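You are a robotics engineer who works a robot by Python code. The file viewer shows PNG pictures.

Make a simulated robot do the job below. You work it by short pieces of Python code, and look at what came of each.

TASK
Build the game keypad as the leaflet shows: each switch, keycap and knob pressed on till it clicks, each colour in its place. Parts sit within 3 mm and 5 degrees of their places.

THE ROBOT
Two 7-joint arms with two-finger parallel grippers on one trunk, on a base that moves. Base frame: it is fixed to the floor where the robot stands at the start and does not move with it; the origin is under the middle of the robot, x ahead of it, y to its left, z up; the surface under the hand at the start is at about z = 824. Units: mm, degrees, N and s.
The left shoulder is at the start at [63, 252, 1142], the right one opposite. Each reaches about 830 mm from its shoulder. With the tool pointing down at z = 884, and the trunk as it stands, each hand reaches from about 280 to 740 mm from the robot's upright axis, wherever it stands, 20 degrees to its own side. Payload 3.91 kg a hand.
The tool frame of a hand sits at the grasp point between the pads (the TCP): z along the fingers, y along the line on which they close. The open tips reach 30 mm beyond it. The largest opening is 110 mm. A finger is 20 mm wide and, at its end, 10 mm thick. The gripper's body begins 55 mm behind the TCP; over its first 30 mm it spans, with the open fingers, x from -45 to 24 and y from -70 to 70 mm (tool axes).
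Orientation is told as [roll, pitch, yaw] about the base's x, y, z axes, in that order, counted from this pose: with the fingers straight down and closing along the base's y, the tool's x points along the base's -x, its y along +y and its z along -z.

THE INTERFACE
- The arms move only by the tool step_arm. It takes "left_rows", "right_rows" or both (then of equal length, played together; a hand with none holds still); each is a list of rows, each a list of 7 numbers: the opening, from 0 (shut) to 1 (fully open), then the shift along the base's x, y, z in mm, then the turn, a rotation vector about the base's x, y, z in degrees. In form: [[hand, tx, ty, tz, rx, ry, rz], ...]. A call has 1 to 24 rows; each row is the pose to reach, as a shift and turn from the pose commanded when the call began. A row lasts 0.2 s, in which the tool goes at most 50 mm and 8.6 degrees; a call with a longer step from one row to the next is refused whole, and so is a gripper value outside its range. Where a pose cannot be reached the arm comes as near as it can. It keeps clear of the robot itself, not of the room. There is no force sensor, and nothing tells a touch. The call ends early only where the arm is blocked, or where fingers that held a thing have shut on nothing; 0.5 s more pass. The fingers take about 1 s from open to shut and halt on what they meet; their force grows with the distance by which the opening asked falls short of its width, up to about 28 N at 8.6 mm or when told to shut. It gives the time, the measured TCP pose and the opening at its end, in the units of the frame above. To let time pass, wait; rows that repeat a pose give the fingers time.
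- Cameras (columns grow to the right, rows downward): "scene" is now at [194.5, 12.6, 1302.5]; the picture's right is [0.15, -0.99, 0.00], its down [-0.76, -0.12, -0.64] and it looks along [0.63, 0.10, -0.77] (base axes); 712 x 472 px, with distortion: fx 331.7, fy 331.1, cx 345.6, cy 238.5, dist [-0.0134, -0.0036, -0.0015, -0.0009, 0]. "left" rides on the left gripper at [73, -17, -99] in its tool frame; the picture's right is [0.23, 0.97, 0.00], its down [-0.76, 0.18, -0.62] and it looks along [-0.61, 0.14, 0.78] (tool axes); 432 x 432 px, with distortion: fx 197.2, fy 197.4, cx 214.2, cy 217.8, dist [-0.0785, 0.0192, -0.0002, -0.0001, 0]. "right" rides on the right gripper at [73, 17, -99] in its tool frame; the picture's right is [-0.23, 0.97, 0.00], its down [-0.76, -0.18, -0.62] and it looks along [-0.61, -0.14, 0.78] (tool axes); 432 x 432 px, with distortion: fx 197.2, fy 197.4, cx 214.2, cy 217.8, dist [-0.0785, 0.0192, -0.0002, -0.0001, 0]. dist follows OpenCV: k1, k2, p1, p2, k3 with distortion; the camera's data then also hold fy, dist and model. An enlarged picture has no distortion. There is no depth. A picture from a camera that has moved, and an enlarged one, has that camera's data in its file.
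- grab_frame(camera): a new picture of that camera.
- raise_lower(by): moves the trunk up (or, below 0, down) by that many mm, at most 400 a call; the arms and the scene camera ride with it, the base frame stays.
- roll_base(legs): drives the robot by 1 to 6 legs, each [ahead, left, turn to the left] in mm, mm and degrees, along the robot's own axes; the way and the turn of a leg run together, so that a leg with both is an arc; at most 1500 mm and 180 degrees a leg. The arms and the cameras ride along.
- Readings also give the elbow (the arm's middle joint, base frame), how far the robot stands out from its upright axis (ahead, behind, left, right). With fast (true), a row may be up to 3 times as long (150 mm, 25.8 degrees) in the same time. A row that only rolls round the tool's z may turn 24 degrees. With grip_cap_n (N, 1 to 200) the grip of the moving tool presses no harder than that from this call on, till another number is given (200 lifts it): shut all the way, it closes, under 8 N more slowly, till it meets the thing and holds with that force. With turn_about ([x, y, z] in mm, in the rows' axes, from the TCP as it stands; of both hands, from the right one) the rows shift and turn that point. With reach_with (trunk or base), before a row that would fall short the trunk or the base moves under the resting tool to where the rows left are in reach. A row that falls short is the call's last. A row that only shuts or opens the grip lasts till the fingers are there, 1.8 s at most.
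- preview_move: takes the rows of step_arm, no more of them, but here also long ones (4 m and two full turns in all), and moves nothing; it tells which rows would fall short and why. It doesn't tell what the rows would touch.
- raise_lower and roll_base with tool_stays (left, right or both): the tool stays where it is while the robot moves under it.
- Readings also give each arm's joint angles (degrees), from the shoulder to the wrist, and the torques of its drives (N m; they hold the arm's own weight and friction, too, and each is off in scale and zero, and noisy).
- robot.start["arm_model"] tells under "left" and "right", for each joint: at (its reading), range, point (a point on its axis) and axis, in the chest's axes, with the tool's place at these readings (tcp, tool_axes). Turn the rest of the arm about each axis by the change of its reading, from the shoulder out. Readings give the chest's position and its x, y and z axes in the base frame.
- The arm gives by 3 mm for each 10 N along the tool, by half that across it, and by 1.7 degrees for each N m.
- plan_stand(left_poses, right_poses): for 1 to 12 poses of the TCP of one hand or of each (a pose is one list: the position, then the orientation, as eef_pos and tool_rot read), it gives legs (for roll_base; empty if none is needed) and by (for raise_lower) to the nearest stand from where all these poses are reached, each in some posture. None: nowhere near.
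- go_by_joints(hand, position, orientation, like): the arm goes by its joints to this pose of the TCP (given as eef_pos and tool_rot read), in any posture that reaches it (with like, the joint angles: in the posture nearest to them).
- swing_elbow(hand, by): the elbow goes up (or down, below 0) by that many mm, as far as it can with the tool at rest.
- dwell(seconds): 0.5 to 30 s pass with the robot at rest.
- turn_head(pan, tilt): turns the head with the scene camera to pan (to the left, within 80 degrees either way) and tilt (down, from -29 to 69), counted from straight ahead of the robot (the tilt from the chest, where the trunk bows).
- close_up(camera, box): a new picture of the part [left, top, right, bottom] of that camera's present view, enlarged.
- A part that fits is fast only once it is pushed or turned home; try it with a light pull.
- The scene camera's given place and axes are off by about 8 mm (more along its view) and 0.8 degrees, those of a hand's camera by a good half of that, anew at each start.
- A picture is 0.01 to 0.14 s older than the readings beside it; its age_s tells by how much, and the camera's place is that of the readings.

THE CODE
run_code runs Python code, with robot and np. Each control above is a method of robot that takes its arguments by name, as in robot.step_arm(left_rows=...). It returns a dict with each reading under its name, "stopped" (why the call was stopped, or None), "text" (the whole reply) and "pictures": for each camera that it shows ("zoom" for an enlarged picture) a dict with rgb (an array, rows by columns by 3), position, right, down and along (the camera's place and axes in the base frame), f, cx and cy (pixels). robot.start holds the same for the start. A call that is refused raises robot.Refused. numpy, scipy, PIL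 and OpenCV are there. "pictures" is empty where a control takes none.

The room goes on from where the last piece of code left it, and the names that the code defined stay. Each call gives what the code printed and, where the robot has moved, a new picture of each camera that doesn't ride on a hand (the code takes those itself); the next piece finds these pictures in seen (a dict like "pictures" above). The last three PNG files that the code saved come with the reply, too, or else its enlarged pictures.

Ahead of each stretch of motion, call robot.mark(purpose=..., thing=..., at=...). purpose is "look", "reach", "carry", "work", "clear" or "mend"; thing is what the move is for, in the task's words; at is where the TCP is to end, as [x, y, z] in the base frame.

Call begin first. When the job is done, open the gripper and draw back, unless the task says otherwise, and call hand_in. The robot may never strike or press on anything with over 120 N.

Request:
begin()

```text
The code runs in /workdir/runs/start0.
t: 0.0
left_eef_pos: [444.9, 414.6, 1099.1]
left_tool_rot: [0.0, 0.0, 0.0]
left_width: 110.3
left_joint angles: [1.8, 119.9, 31.1, 104.3, 116.9, -86.5, 27.7]
left_joint torques: [10.84, 11.23, 8.27, -3.65, 0.04, -0.02, 0.05]
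left_elbow: [160.3, 532.6, 1293.0]
right_eef_pos: [497.1, -33.7, 1099.8]
right_tool_rot: [0.0, -0.1, 0.0]
right_width: 110.0
right_joint angles: [123.1, 14.3, -73.4, 86.5, -84.3, 108.5, -105.9]
right_joint torques: [17.5, -1.51, 8.59, -0.11, -0.02, 0.02, 0.31]
right_elbow: [387.3, -306.1, 1189.8]
trunk travel left (down, up): [-405.0, 110.0]
robot x, y, heading: [3.0, 2.9, 0.1]
stands out: [543.0, 289.0, 612.0, 377.0]
chest position: [45.0, -0.7, 1151.5]
chest axes: [[0.8962, 0.0, -0.4437], [0.0, 1.0, 0.0], [0.4437, 0.0, 0.8962]]
head pan, tilt: [8.7, 50.3]
at 0 s; pictures: scene
```

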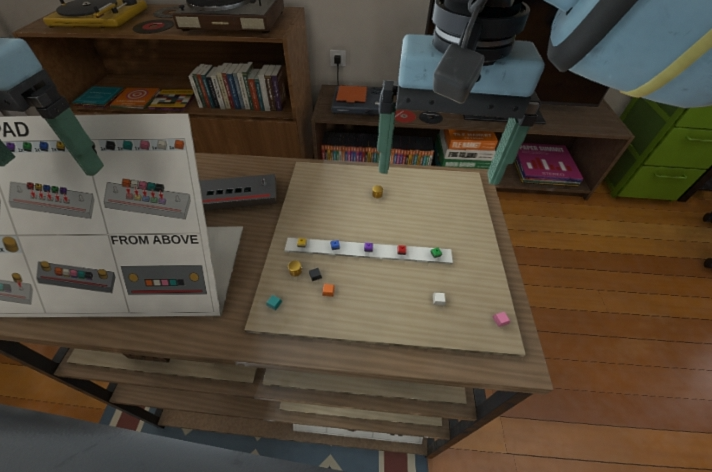

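```python
import json
print(robot.start.keys())
print({k:v for k,v in robot.start['pictures']['scene'].items() if k!='rgb'})
print(robot.start['arm_model'])
from PIL import Image
def save(p,name,scale=1):
    im=Image.fromarray(p['rgb'] if isinstance(p,dict) else p)
    if scale!=1: im=im.resize((int(im.width*scale),int(im.height*scale)),Image.LANCZOS)
    im.save(name)
z1=robot.close_up(camera='scene',box=[0,100,240,330]); save(z1['pictures']['zoom'],'z1.png')
print({k:v for k,v in z1['pictures']['zoom'].items() if k!='rgb'}, z1['pictures']['zoom']['rgb'].shape)
z2=robot.close_up(camera='scene',box=[250,170,530,350]); save(z2['pictures']['zoom'],'z2.png')
z3=robot.close_up(camera='scene',box=[180,150,300,230]); save(z3['pictures']['zoom'],'z3.png')
```

```text
dict_keys(['stopped', 'text', 't', 'left_eef_pos', 'left_tool_rot', 'left_width', 'left_joint angles', 'left_joint torques', 'left_elbow', 'right_eef_pos', 'right_tool_rot', 'right_width', 'right_joint angles', 'right_joint torques', 'right_elbow', 'trunk travel left (down, up)', 'robot x, y, heading', 'stands out', 'chest position', 'chest axes', 'head pan, tilt', 'pictures', 'arm_model'])
{'position': array([ 194.5,   12.6, 1302.5]), 'right': array([ 0.1514, -0.9885,  0.    ]), 'down': array([-0.7607, -0.1165, -0.6385]), 'along': array([ 0.6312,  0.0967, -0.7696]), 'f': 331.7, 'cx': 345.6, 'cy': 238.5, 'fy': 331.1, 'dist': array([-0.0134, -0.0036, -0.0015, -0.0009,  0.    ]), 'model': 'radial', 'age_s': 0.028}
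{'left': {'at': [1.81, 119.86, 31.13, 104.3, 116.92, -86.49, 27.68], 'range': [[-66.0, 170.0], [-23.0, 147.0], [-147.0, 147.0], [2.0, 144.0], [-164.0, 164.0], [-115.0, 115.0], [-172.0, 172.0]], 'point': [[20.0, 182.0, 0.0], [20.0, 252.0, 0.0], [18.4, 338.6, 49.7], [40.0, 532.9, 179.9], [126.3, 510.6, 231.0], [297.5, 413.8, 301.5], [321.9, 413.8, 252.2]], 'axis': [[0.0, -1.0, 0.0], [0.9995, 0.0, 0.0316], [0.0157, -0.8672, -0.4977], [0.5401, 0.4263, -0.7257], [-0.8193, 0.4636, -0.3374], [-0.4162, -0.8856, -0.2062], [-0.4438, -0.0001, 0.8962]], 'slides': [False, False, False, False, False, False, False], 'tcp': [381.8, 413.8, 131.3], 'tool_axes': [[-0.8962, -0.0001, -0.4438], [-0.0001, 1.0, 0.0], [0.4438, 0.0001, -0.8962]]}, 'right': {'at': [123.15, 14.28, -73.41, 86.49, -84.27, 108.53, -105.9], 'range': [[-66.0, 170.0], [-23.0, 147.0], [-147.0, 147.0], [2.0, 144.0], [-164.0, 164.0], [-115.0, 115.0], [-172.0, 172.0]], 'point': [[20.0, -182.0, 0.0], [20.0, -252.0, 0.0], [101.0, -276.6, 52.9], [291.3, -306.2, 187.4], [324.5, -225.7, 241.9], [343.6, -35.2, 325.5], [368.0, -35.2, 276.2]], 'axis': [[0.0, -1.0, 0.0], [0.5468, 0.0, -0.8373], [0.8114, -0.2467, 0.5299], [-0.583, -0.2766, 0.7639], [0.0914, 0.9119, 0.4], [-0.8615, 0.2739, -0.4275], [0.4445, -0.0002, -0.8958]], 'slides': [False, False, False, False, False, False, False], 'tcp': [428.0, -35.2, 155.3], 'tool_axes': [[-0.8958, 0.0, -0.4445], [0.0001, 1.0, -0.0002], [0.4445, -0.0002, -0.8958]]}}
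{'position': array([ 194.5,   12.6, 1302.5]), 'right': array([ 0.1514, -0.9885,  0.    ]), 'down': array([-0.7607, -0.1165, -0.6385]), 'along': array([ 0.6312,  0.0967, -0.7696]), 'f': 669.4, 'cx': 779.0, 'cy': 284.5, 'age_s': 0.028} (475, 712, 3)
at 0 s; pictures: z1.png, z2.png, z3.png
```

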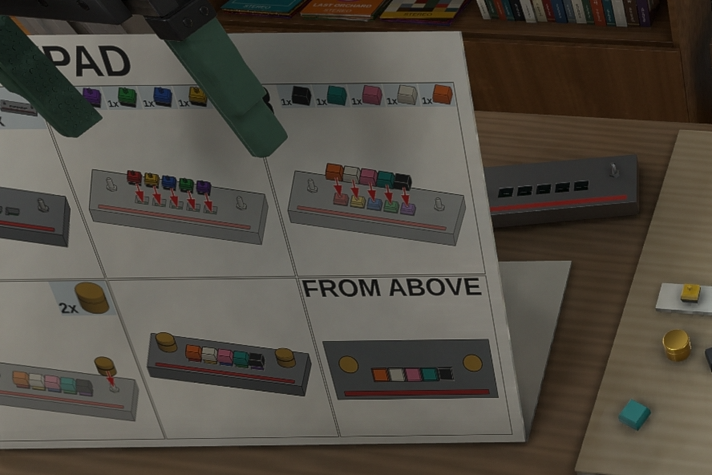

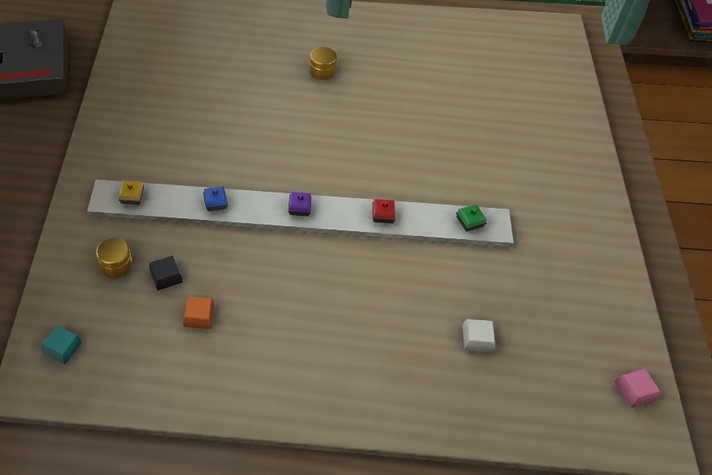

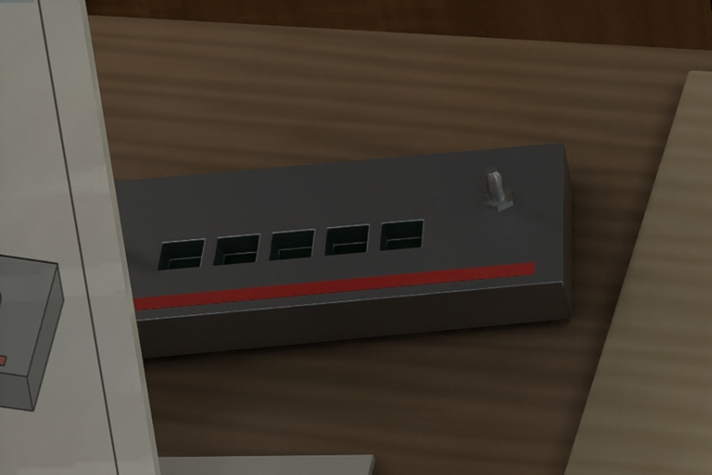

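```python
L0=robot.grab_frame(camera='left')['pictures']['left']; R0=robot.grab_frame(camera='right')['pictures']['right']
save(L0,'l.png',2); save(R0,'r.png',2)
S0=robot.start['pictures']['scene']
for p in (L0,R0): print({k:v for k,v in p.items() if k!='rgb'})
```

```text
{'position': array([ 370.8,  398.1, 1197.6]), 'right': array([-0.2269,  0.9739,  0.0017]), 'down': array([0.7613, 0.1764, 0.6239]), 'along': array([ 0.6073,  0.1429, -0.7815]), 'f': 197.2, 'cx': 214.2, 'cy': 217.8, 'fy': 197.4, 'dist': array([-0.0785,  0.0192, -0.0002, -0.0001,  0.    ]), 'model': 'radial', 'age_s': 0.04}
{'position': array([ 423.1,  -16.5, 1198. ]), 'right': array([2.275e-01, 9.738e-01, 9.000e-04]), 'down': array([ 0.7603, -0.1782,  0.6248]), 'along': array([ 0.6086, -0.1414, -0.7808]), 'f': 197.2, 'cx': 214.2, 'cy': 217.8, 'fy': 197.4, 'dist': array([-0.0785,  0.0192, -0.0002, -0.0001,  0.    ]), 'model': 'radial', 'age_s': 0.045}
at 0 s; pictures: l.png, r.png
```

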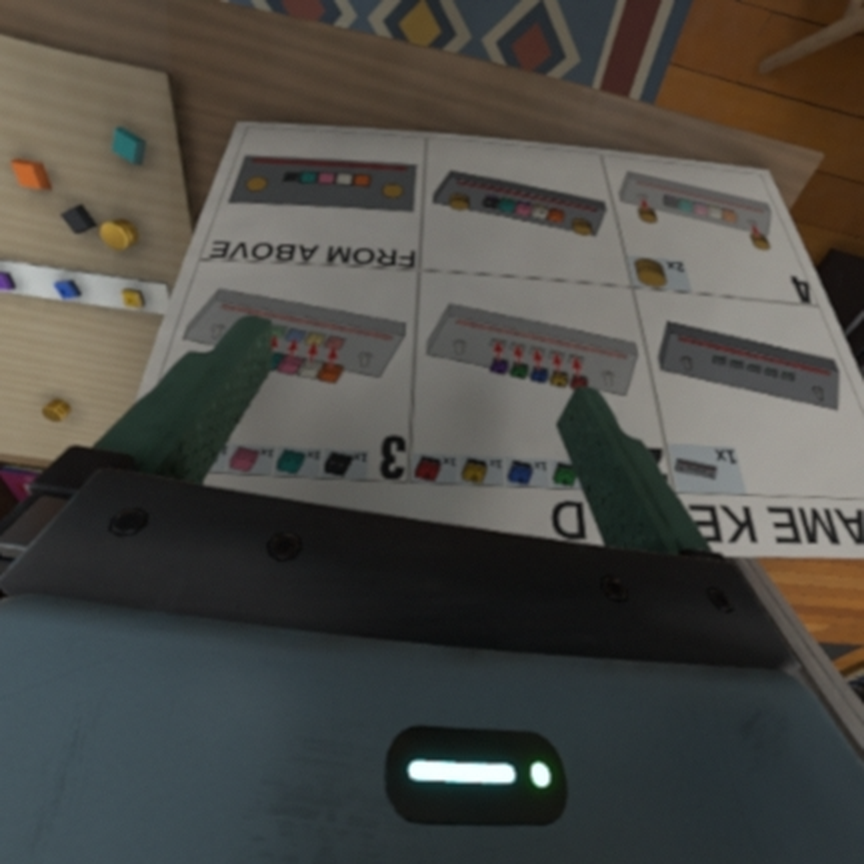

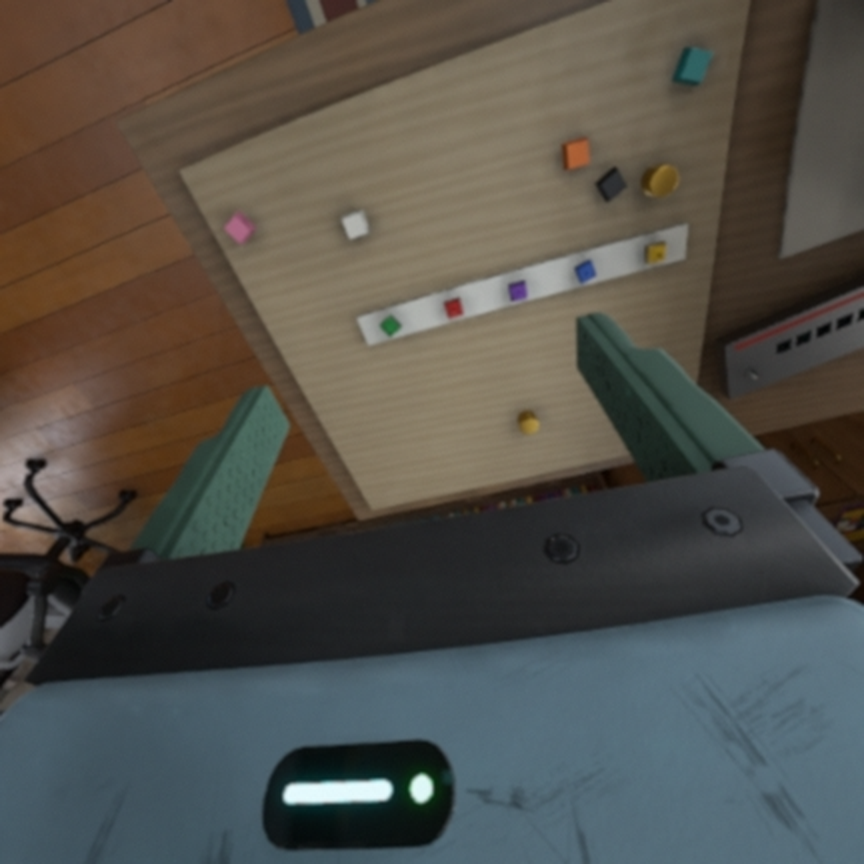

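```python
def zoom(cam,box,name=None,rot=False,scale=1):
    p=robot.close_up(camera=cam,box=[float(b) for b in box])['pictures']['zoom']
    if name:
        save(p['rgb'][::-1,::-1].copy() if rot else p['rgb'],name,scale)
    return p
a=zoom('scene',[0,165,105,235],'z1.png',scale=1.5)
b=zoom('scene',[95,165,200,235],'z2.png',scale=1.5)
c=zoom('scene',[112,248,217,318],'z3.png',scale=1.5)
```

```text
at 0 s; pictures: z1.png, z2.png, z3.png
```

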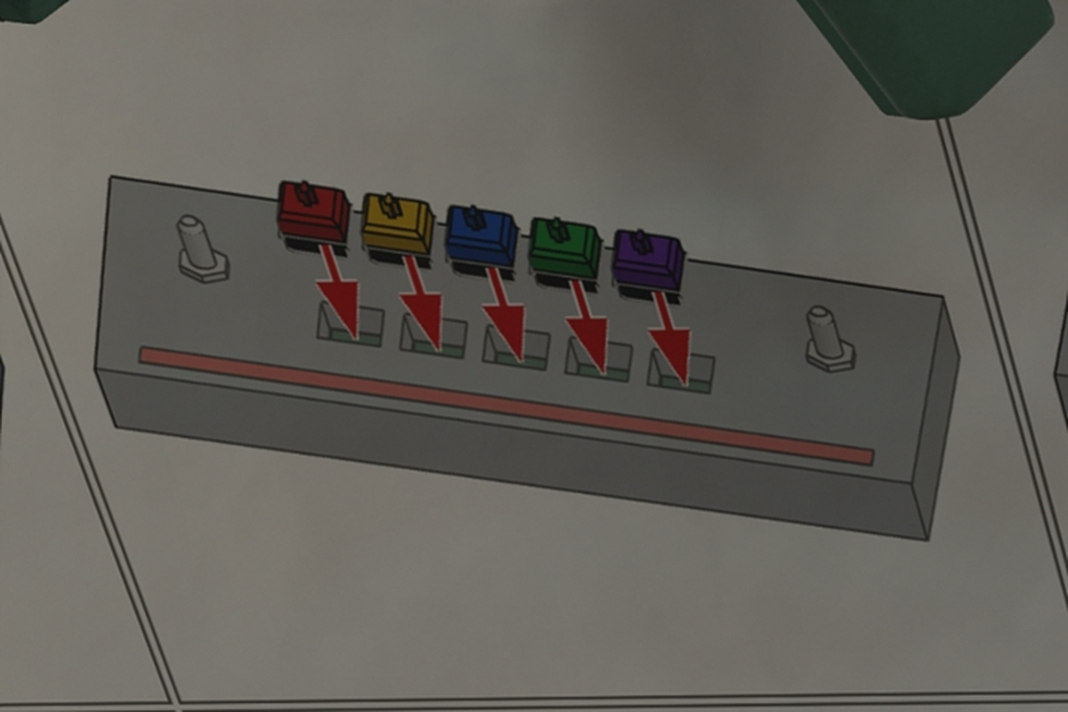

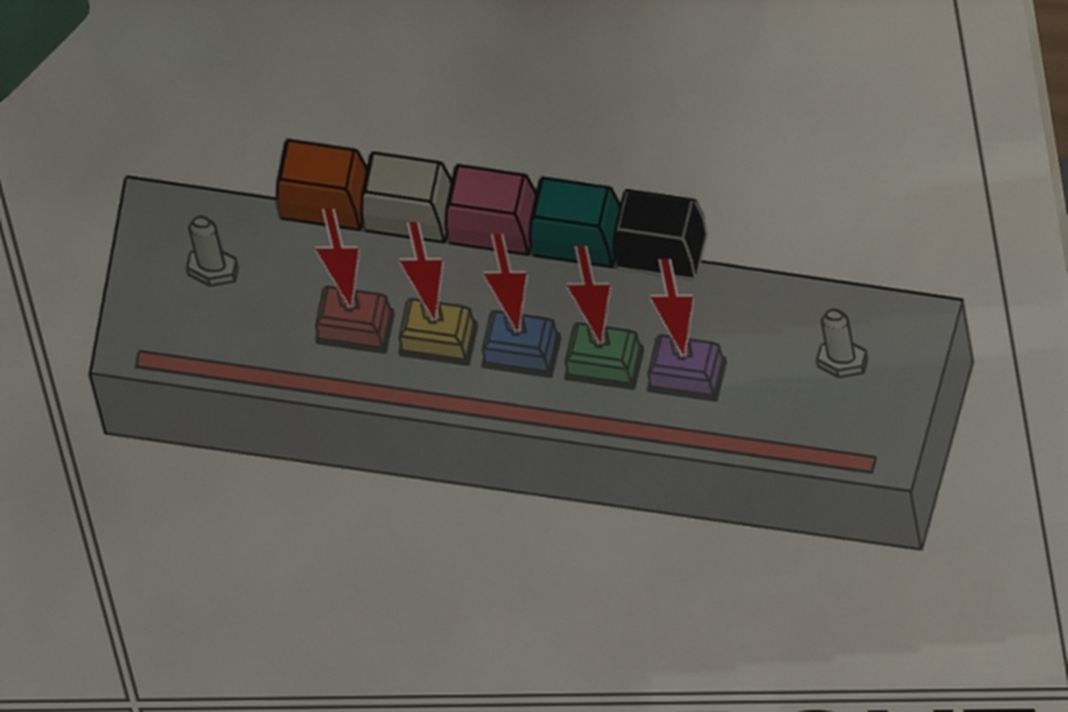

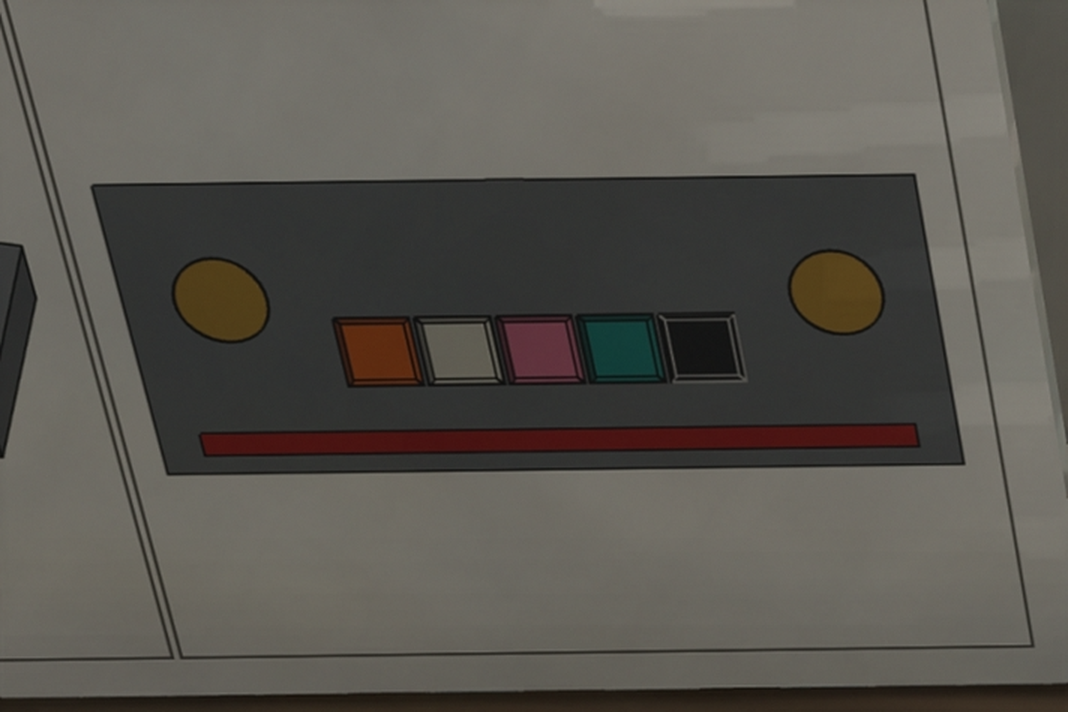

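```python
a=zoom('left',[300,70,420,170],'z1.png',rot=True,scale=2)
b=zoom('left',[312,145,432,265],'z2.png',rot=True,scale=2)
c=zoom('scene',[25,245,130,315],'z3.png',scale=1.5)
```

```text
at 0 s; pictures: z1.png, z2.png, z3.png
```

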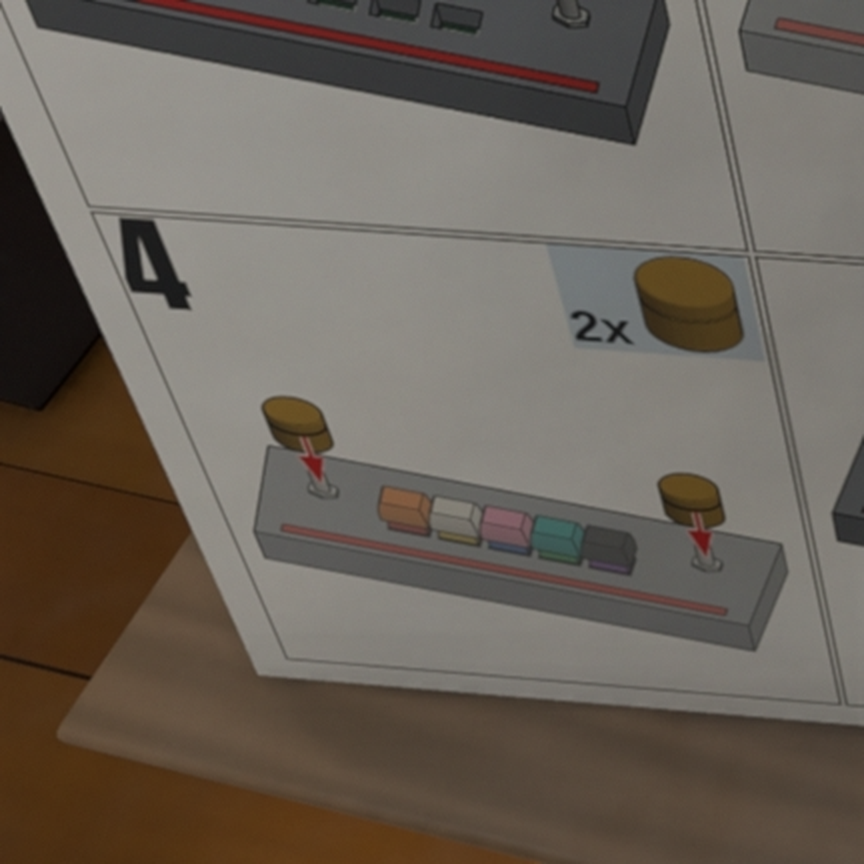

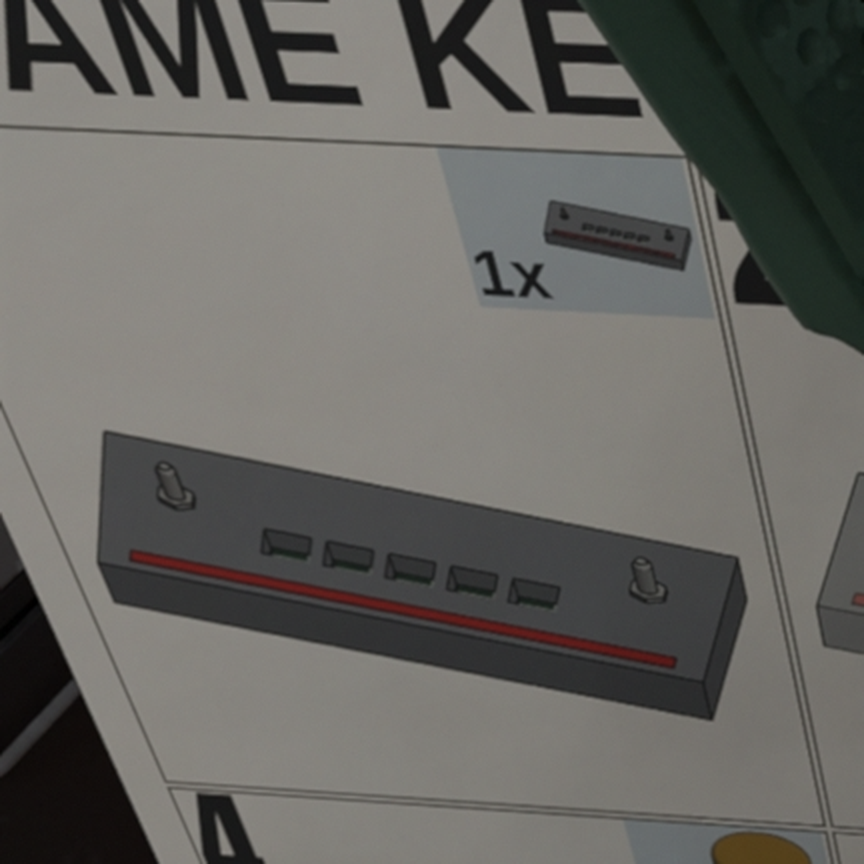

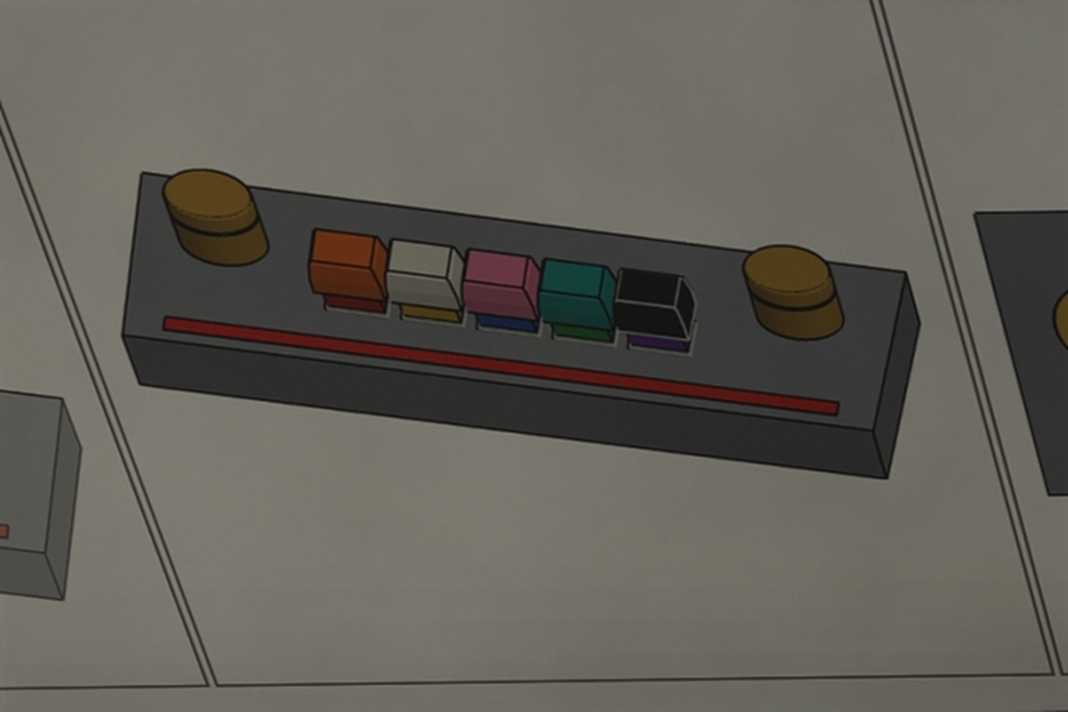

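```python
import cv2
from scipy.spatial.transform import Rotation as Rot
from scipy.optimize import least_squares
def ray(p,u,v):
    if 'dist' in p and p.get('dist') is not None:
        K=np.array([[p['f'],0,p['cx']],[0,p.get('fy',p['f']),p['cy']],[0,0,1]])
        x,y=cv2.undistortPoints(np.array([[[u,v]]],float),K,np.array(p['dist'],float))[0,0]
    else:
        x=(u-p['cx'])/p['f']; y=(v-p['cy'])/p.get('fy',p['f'])
    d=x*np.array(p['right'])+y*np.array(p['down'])+np.array(p['along'])
    return np.array(p['position'],float),d/np.linalg.norm(d)
def onz(p,u,v,z):
    o,d=ray(p,u,v); return o+d*(z-o[2])/d[2]
def proj(p,P):
    P=np.atleast_2d(P)-np.array(p['position'])
    c=np.stack([P@np.array(p['right']),P@np.array(p['down']),P@np.array(p['along'])],1)
    x=c[:,0]/c[:,2]; y=c[:,1]/c[:,2]
    if p.get('dist') is not None:
        k1,k2,p1,p2,k3=p['dist']; r2=x*x+y*y; s=1+k1*r2+k2*r2**2+k3*r2**3
        x,y=x*s+2*p1*x*y+p2*(r2+2*x*x), y*s+p1*(r2+2*y*y)+2*p2*x*y
    return np.stack([x*p['f']+p['cx'],y*p.get('fy',p['f'])+p['cy']],1)
def tri(*obs):
    A=np.zeros((3,3));b=np.zeros(3);rs=[ray(*o) for o in obs]
    for o,d in rs:
        M=np.eye(3)-np.outer(d,d);A+=M;b+=M@o
    X=np.linalg.solve(A,b)
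    return X,[float(np.linalg.norm(np.cross(X-o,d))) for o,d in rs]
np.set_printoptions(precision=2,suppress=True,linewidth=150)
pairs={'yellow':((301.5,241.5),(656,252)),'blue':((335,243.5),(585,271)),'purple':((368.5,246),(518,290)),'red':((402,249),(453,308)),'green':((436,251.5),(390,326)),
'orange':((328,289),(577,153)),'white':((439,298),(354,224)),'pink':((502,318),(238,228)),'teal':((274,301),(693,65)),'black':((315,273),(612,184)),'k1':((294.5,266),(662,180)),'k2':((377,189),(529,424)),
'bFR':((524,352),(180,172)),'bBR':((479,169),(370,511)),'tFR':((552,389),(120,124))}
for k,(s,r) in pairs.items():
    print(k,*tri((S0,*s),(R0,r[0]/2,r[1]/2)))
print('leaflet BR',tri((S0,220,315),(L0,237/2,123/2)))
print('keypad', onz(S0,275,175,845),onz(S0,275,197,845),onz(S0,248,190,845),onz(S0,210,193,845))
print('stand',onz(S0,243,227,824))
a=zoom('scene',[275,225,354,277],'z1.png',scale=1.5)
b=zoom('scene',[380,225,459,277],'z2.png',scale=1.5)
c=zoom('scene',[260,258,339,310],'z3.png',scale=1.5)
```

```text
yellow [537.43 143.4  865.23] [2.9612577919769443, 2.961257791977008]
blue [541.54  86.2  864.82] [2.7196406003322133, 2.7196406003322076]
purple [546.86  30.07 861.77] [3.143399402571708, 3.1433994025716534]
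red [552.97 -27.07 855.79] [2.9433033310421863, 2.943303331042196]
green [558.39 -86.16 852.22] [1.9383084531656471, 1.9383084531656236]
orange [457.08  83.4  856.06] [3.308492931727933, 3.308492931727894]
white [468.52 -89.71 850.66] [1.5680522218779382, 1.56805222187793]
pink [ 447.77 -182.05  851.05] [0.9255538916750007, 0.9255538916750972]
teal [422.58 159.1  859.1 ] [3.0217957350400493, 3.0217957350400138]
black [482.39 108.97 857.59] [3.002544128747157, 3.002544128747247]
k1 [485.36 142.43 866.12] [3.022613227493839, 3.022613227493937]
k2 [691.74  28.49 862.82] [2.8429927595168407, 2.8429927595167865]
bFR [ 400.   -206.33  849.77] [0.40224579724253373, 0.4022457972424945]
bBR [ 806.34 -186.86  846.4 ] [0.0751134354466061, 0.07511343544652632]
tFR [ 359.52 -241.55  834.88] [0.7338739490926853, 0.7338739490927532]
leaflet BR (array([399.62, 248.74, 818.02]), [4.636949088653125, 4.636949088653101])
keypad [720.99 245.44 845.  ] [655.08 225.98 845.  ] [666.81 286.42 845.  ] [646.51 359.62 845.  ]
stand [585.42 272.88 824.  ]
at 0 s; pictures: z1.png, z2.png, z3.png
```

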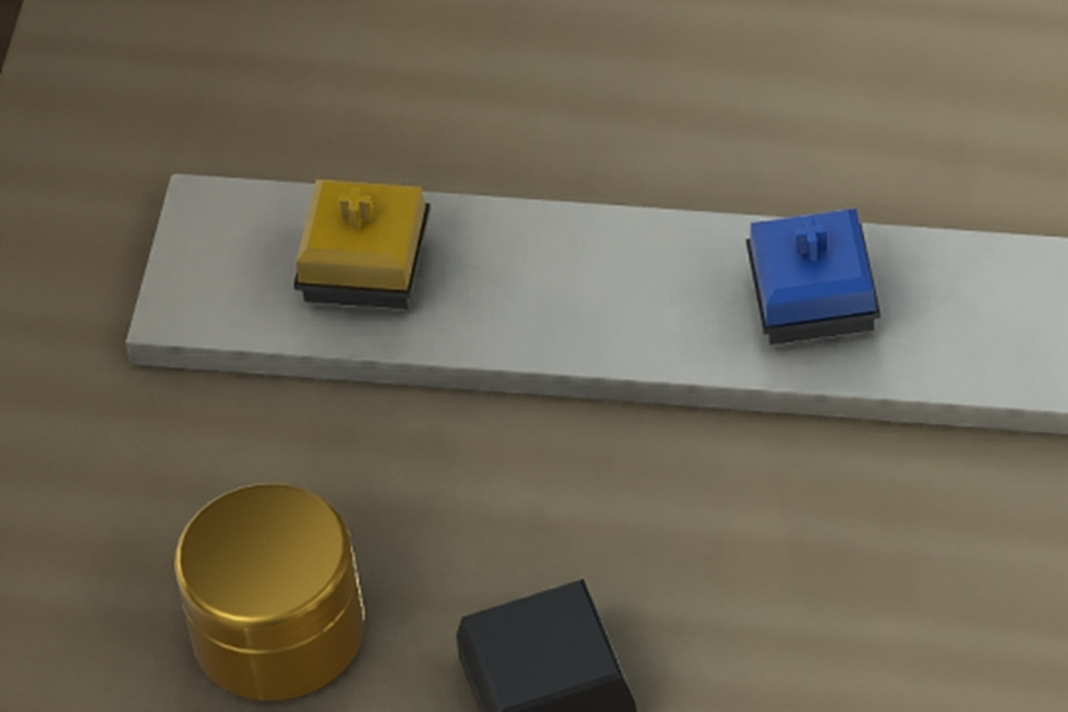

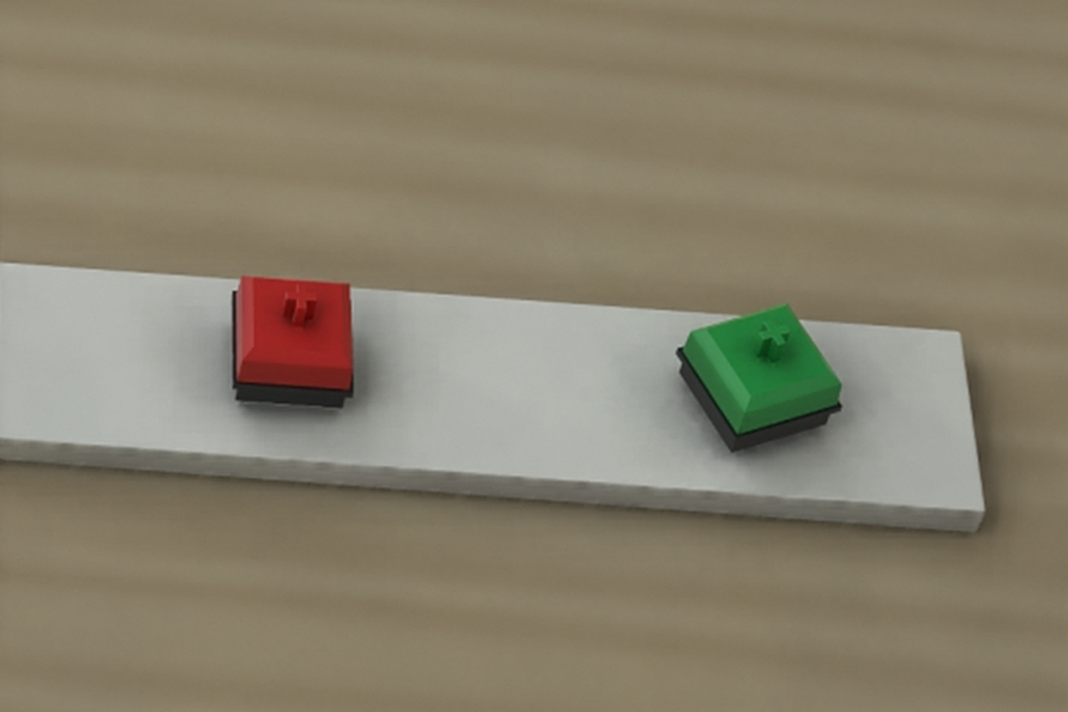

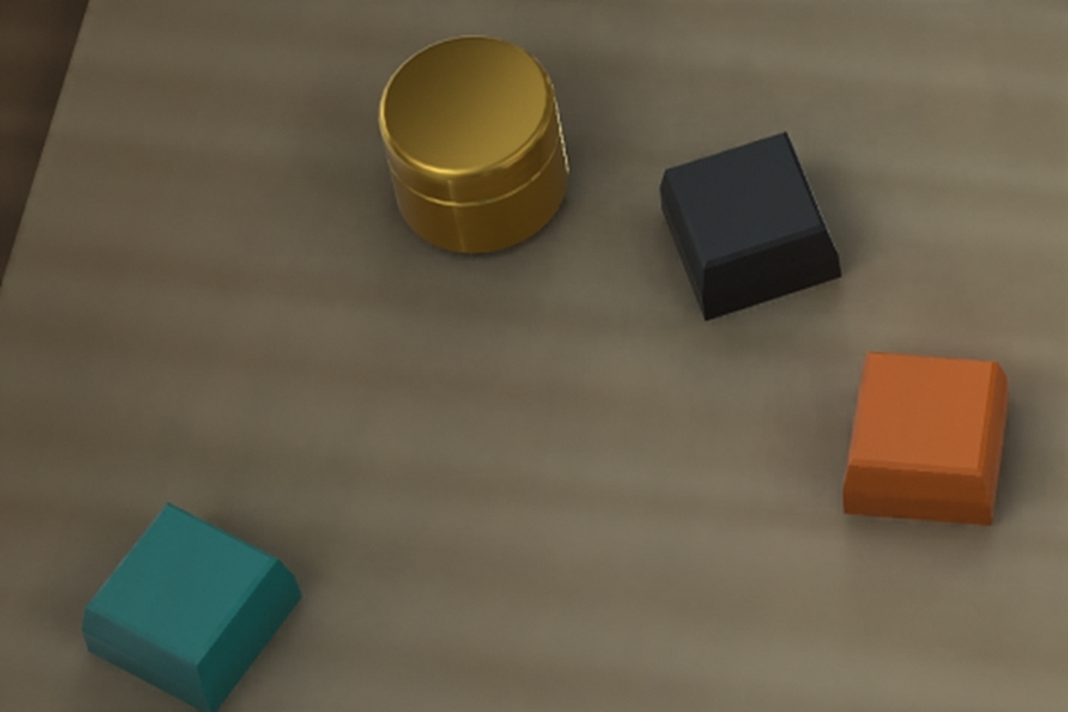

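```python
import time, os
print(os.cpu_count())
t0=time.time()
a=zoom('scene',[140,90,258,168],'z1.png',scale=1.5)
print(time.time()-t0,{k:v for k,v in a.items() if k!='rgb'},a['rgb'].shape)
b=zoom('scene',[165,205,345,345],'z2.png',scale=1.5)
c=zoom('right',[312,90,432,210],'z3.png',scale=2)
print({k:v for k,v in c.items() if k!='rgb'},c['rgb'].shape)
r=robot.close_up(camera='right',box=[280,140,352,212]); print(r['text'], r.keys())
```

```text
2
1.2964153289794922 {'position': array([ 194.5,   12.6, 1302.5]), 'right': array([ 0.15, -0.99,  0.  ]), 'down': array([-0.76, -0.12, -0.64]), 'along': array([ 0.63,  0.1 , -0.77]), 'f': 1981.2, 'cx': 1235.4, 'cy': 894.5, 'age_s': 0.028} (475, 712, 3)
{'position': array([ 423.1,  -16.5, 1198. ]), 'right': array([0.23, 0.97, 0.  ]), 'down': array([ 0.76, -0.18,  0.62]), 'along': array([ 0.61, -0.14, -0.78]), 'f': 621.2, 'cx': -314.2, 'cy': 446.8, 'age_s': 0.045} (432, 432, 3)
5.54 times; it has an f, cx and cy of its own dict_keys(['stopped', 'text', '5.54 times; it has an f, cx and cy of its own', 'pictures'])
at 0 s; pictures: z1.png, z2.png, z3.png
```

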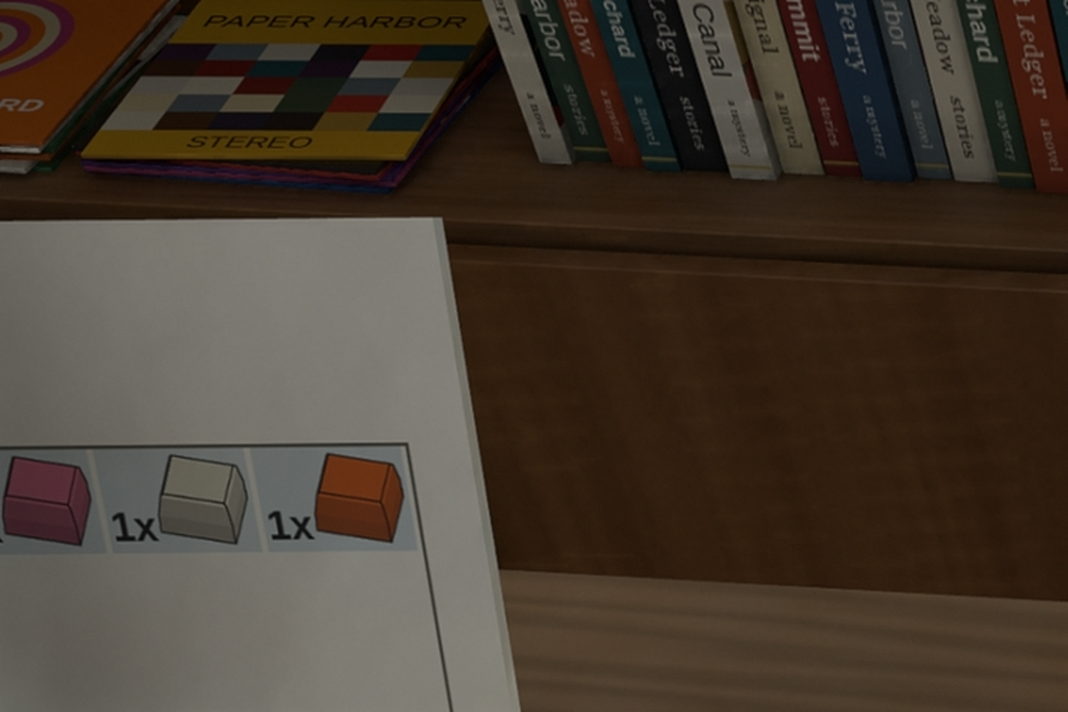

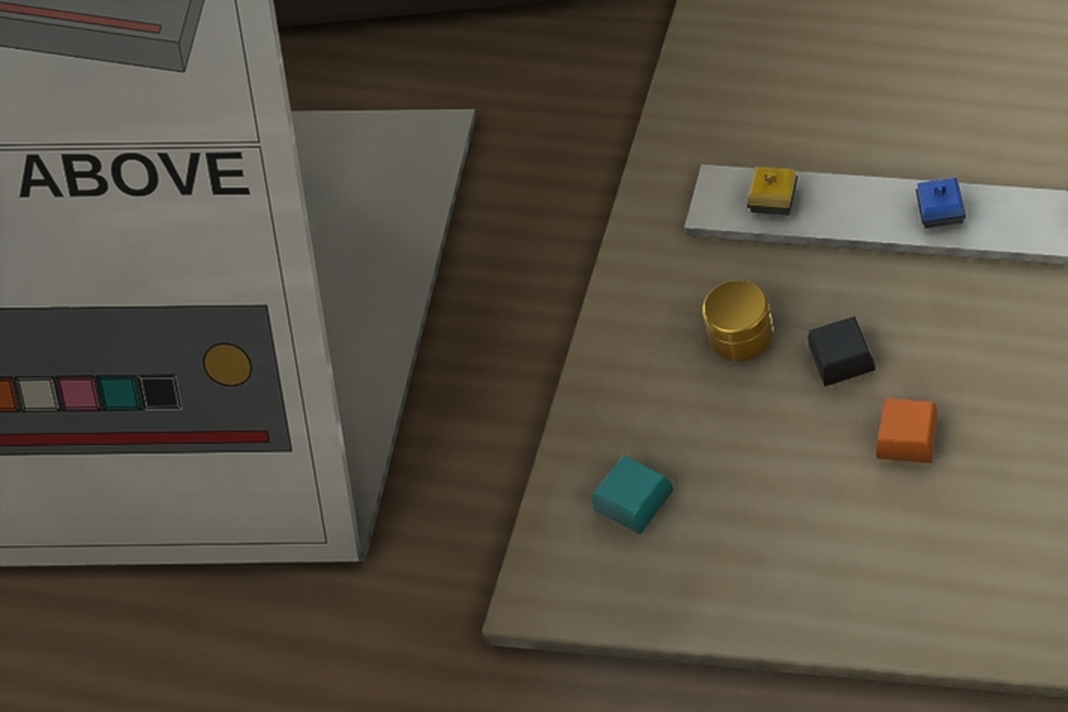

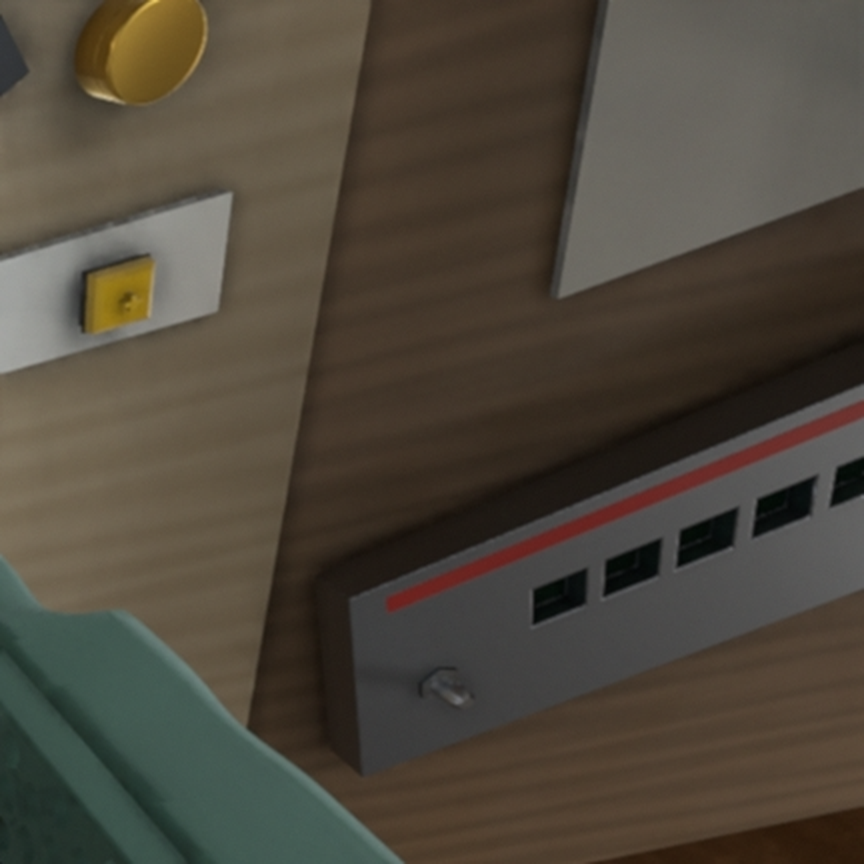

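```python
import pickle
def mosaic(cam,box,f=None,step=None):
    """undistorted, enlarged picture of a box of the camera's present view, from tiles"""
    W,H=(712,472) if cam=='scene' else (432,432)
    tw,th=(118,78) if cam=='scene' else (68,68)
    if step: tw,th=tw*step,th*step
    l,t,r,b=box; l=max(l,0);t=max(t,0);r=min(r,W);b=min(b,H)
    nx=max(1,int(np.ceil((r-l-tw)/(tw*0.9)))+1); ny=max(1,int(np.ceil((b-t-th)/(th*0.9)))+1)
    xs=np.linspace(l,r-tw,nx) if nx>1 else [np.clip((l+r-tw)/2,0,W-tw)]
    ys=np.linspace(t,b-th,ny) if ny>1 else [np.clip((t+b-th)/2,0,H-th)]
    tiles=[zoom(cam,[x,y,x+tw,y+th]) for y in ys for x in xs]
    f=f or (1980. if cam=='scene' else 1200.)/(step or 1)
    ex=np.array([[(0-p['cx'])/p['f'],(0-p['cy'])/p['f'],(p['rgb'].shape[1]-1-p['cx'])/p['f'],(p['rgb'].shape[0]-1-p['cy'])/p['f']] for p in tiles])*f
    x0,y0=np.floor(ex[:,:2].min(0)); x1,y1=np.ceil(ex[:,2:].max(0))
    w,h=int(x1-x0),int(y1-y0); acc=np.zeros((h,w,3),np.float32); ws=np.zeros((h,w),np.float32)
    for p in tiles:
        s=f/p['f']; M=np.array([[s,0,-p['cx']*s-x0],[0,s,-p['cy']*s-y0]])
        hh,ww=p['rgb'].shape[:2]
        wx=np.clip(np.minimum(np.arange(ww),np.arange(ww)[::-1])-1,0,30); wy=np.clip(np.minimum(np.arange(hh),np.arange(hh)[::-1])-1,0,30)
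        wt=cv2.warpAffine(np.outer(wy,wx).astype(np.float32),M,(w,h))
        acc+=cv2.warpAffine(p['rgb'].astype(np.float32),M,(w,h),flags=cv2.INTER_CUBIC,borderMode=cv2.BORDER_REPLICATE)*wt[...,None]; ws+=wt
    out={k:np.array(tiles[0][k]) for k in ('position','right','down','along')}
    out.update(rgb=np.clip(acc/np.maximum(ws,1e-6)[...,None],0,255).astype(np.uint8),f=f,cx=-x0,cy=-y0,valid=ws>1e-3,cam=cam)
    return out
t0=time.time()
VS0=mosaic('scene',[0,70,560,395]); VR0=mosaic('right',[50,0,432,280]); VL0=mosaic('left',[0,15,432,290])
print(time.time()-t0,VS0['rgb'].shape,VR0['rgb'].shape,VL0['rgb'].shape)
pickle.dump((VS0,VR0,VL0),open('v0.pkl','wb'))
save(VS0,'z1.png',0.4);save(VR0,'z2.png',0.4);save(VL0,'z3.png',0.4)
```

```text
80.01696586608887 (2000, 3411, 3) (1867, 2531, 3) (1834, 2858, 3)
at 0 s; pictures: z1.png, z2.png, z3.png
```

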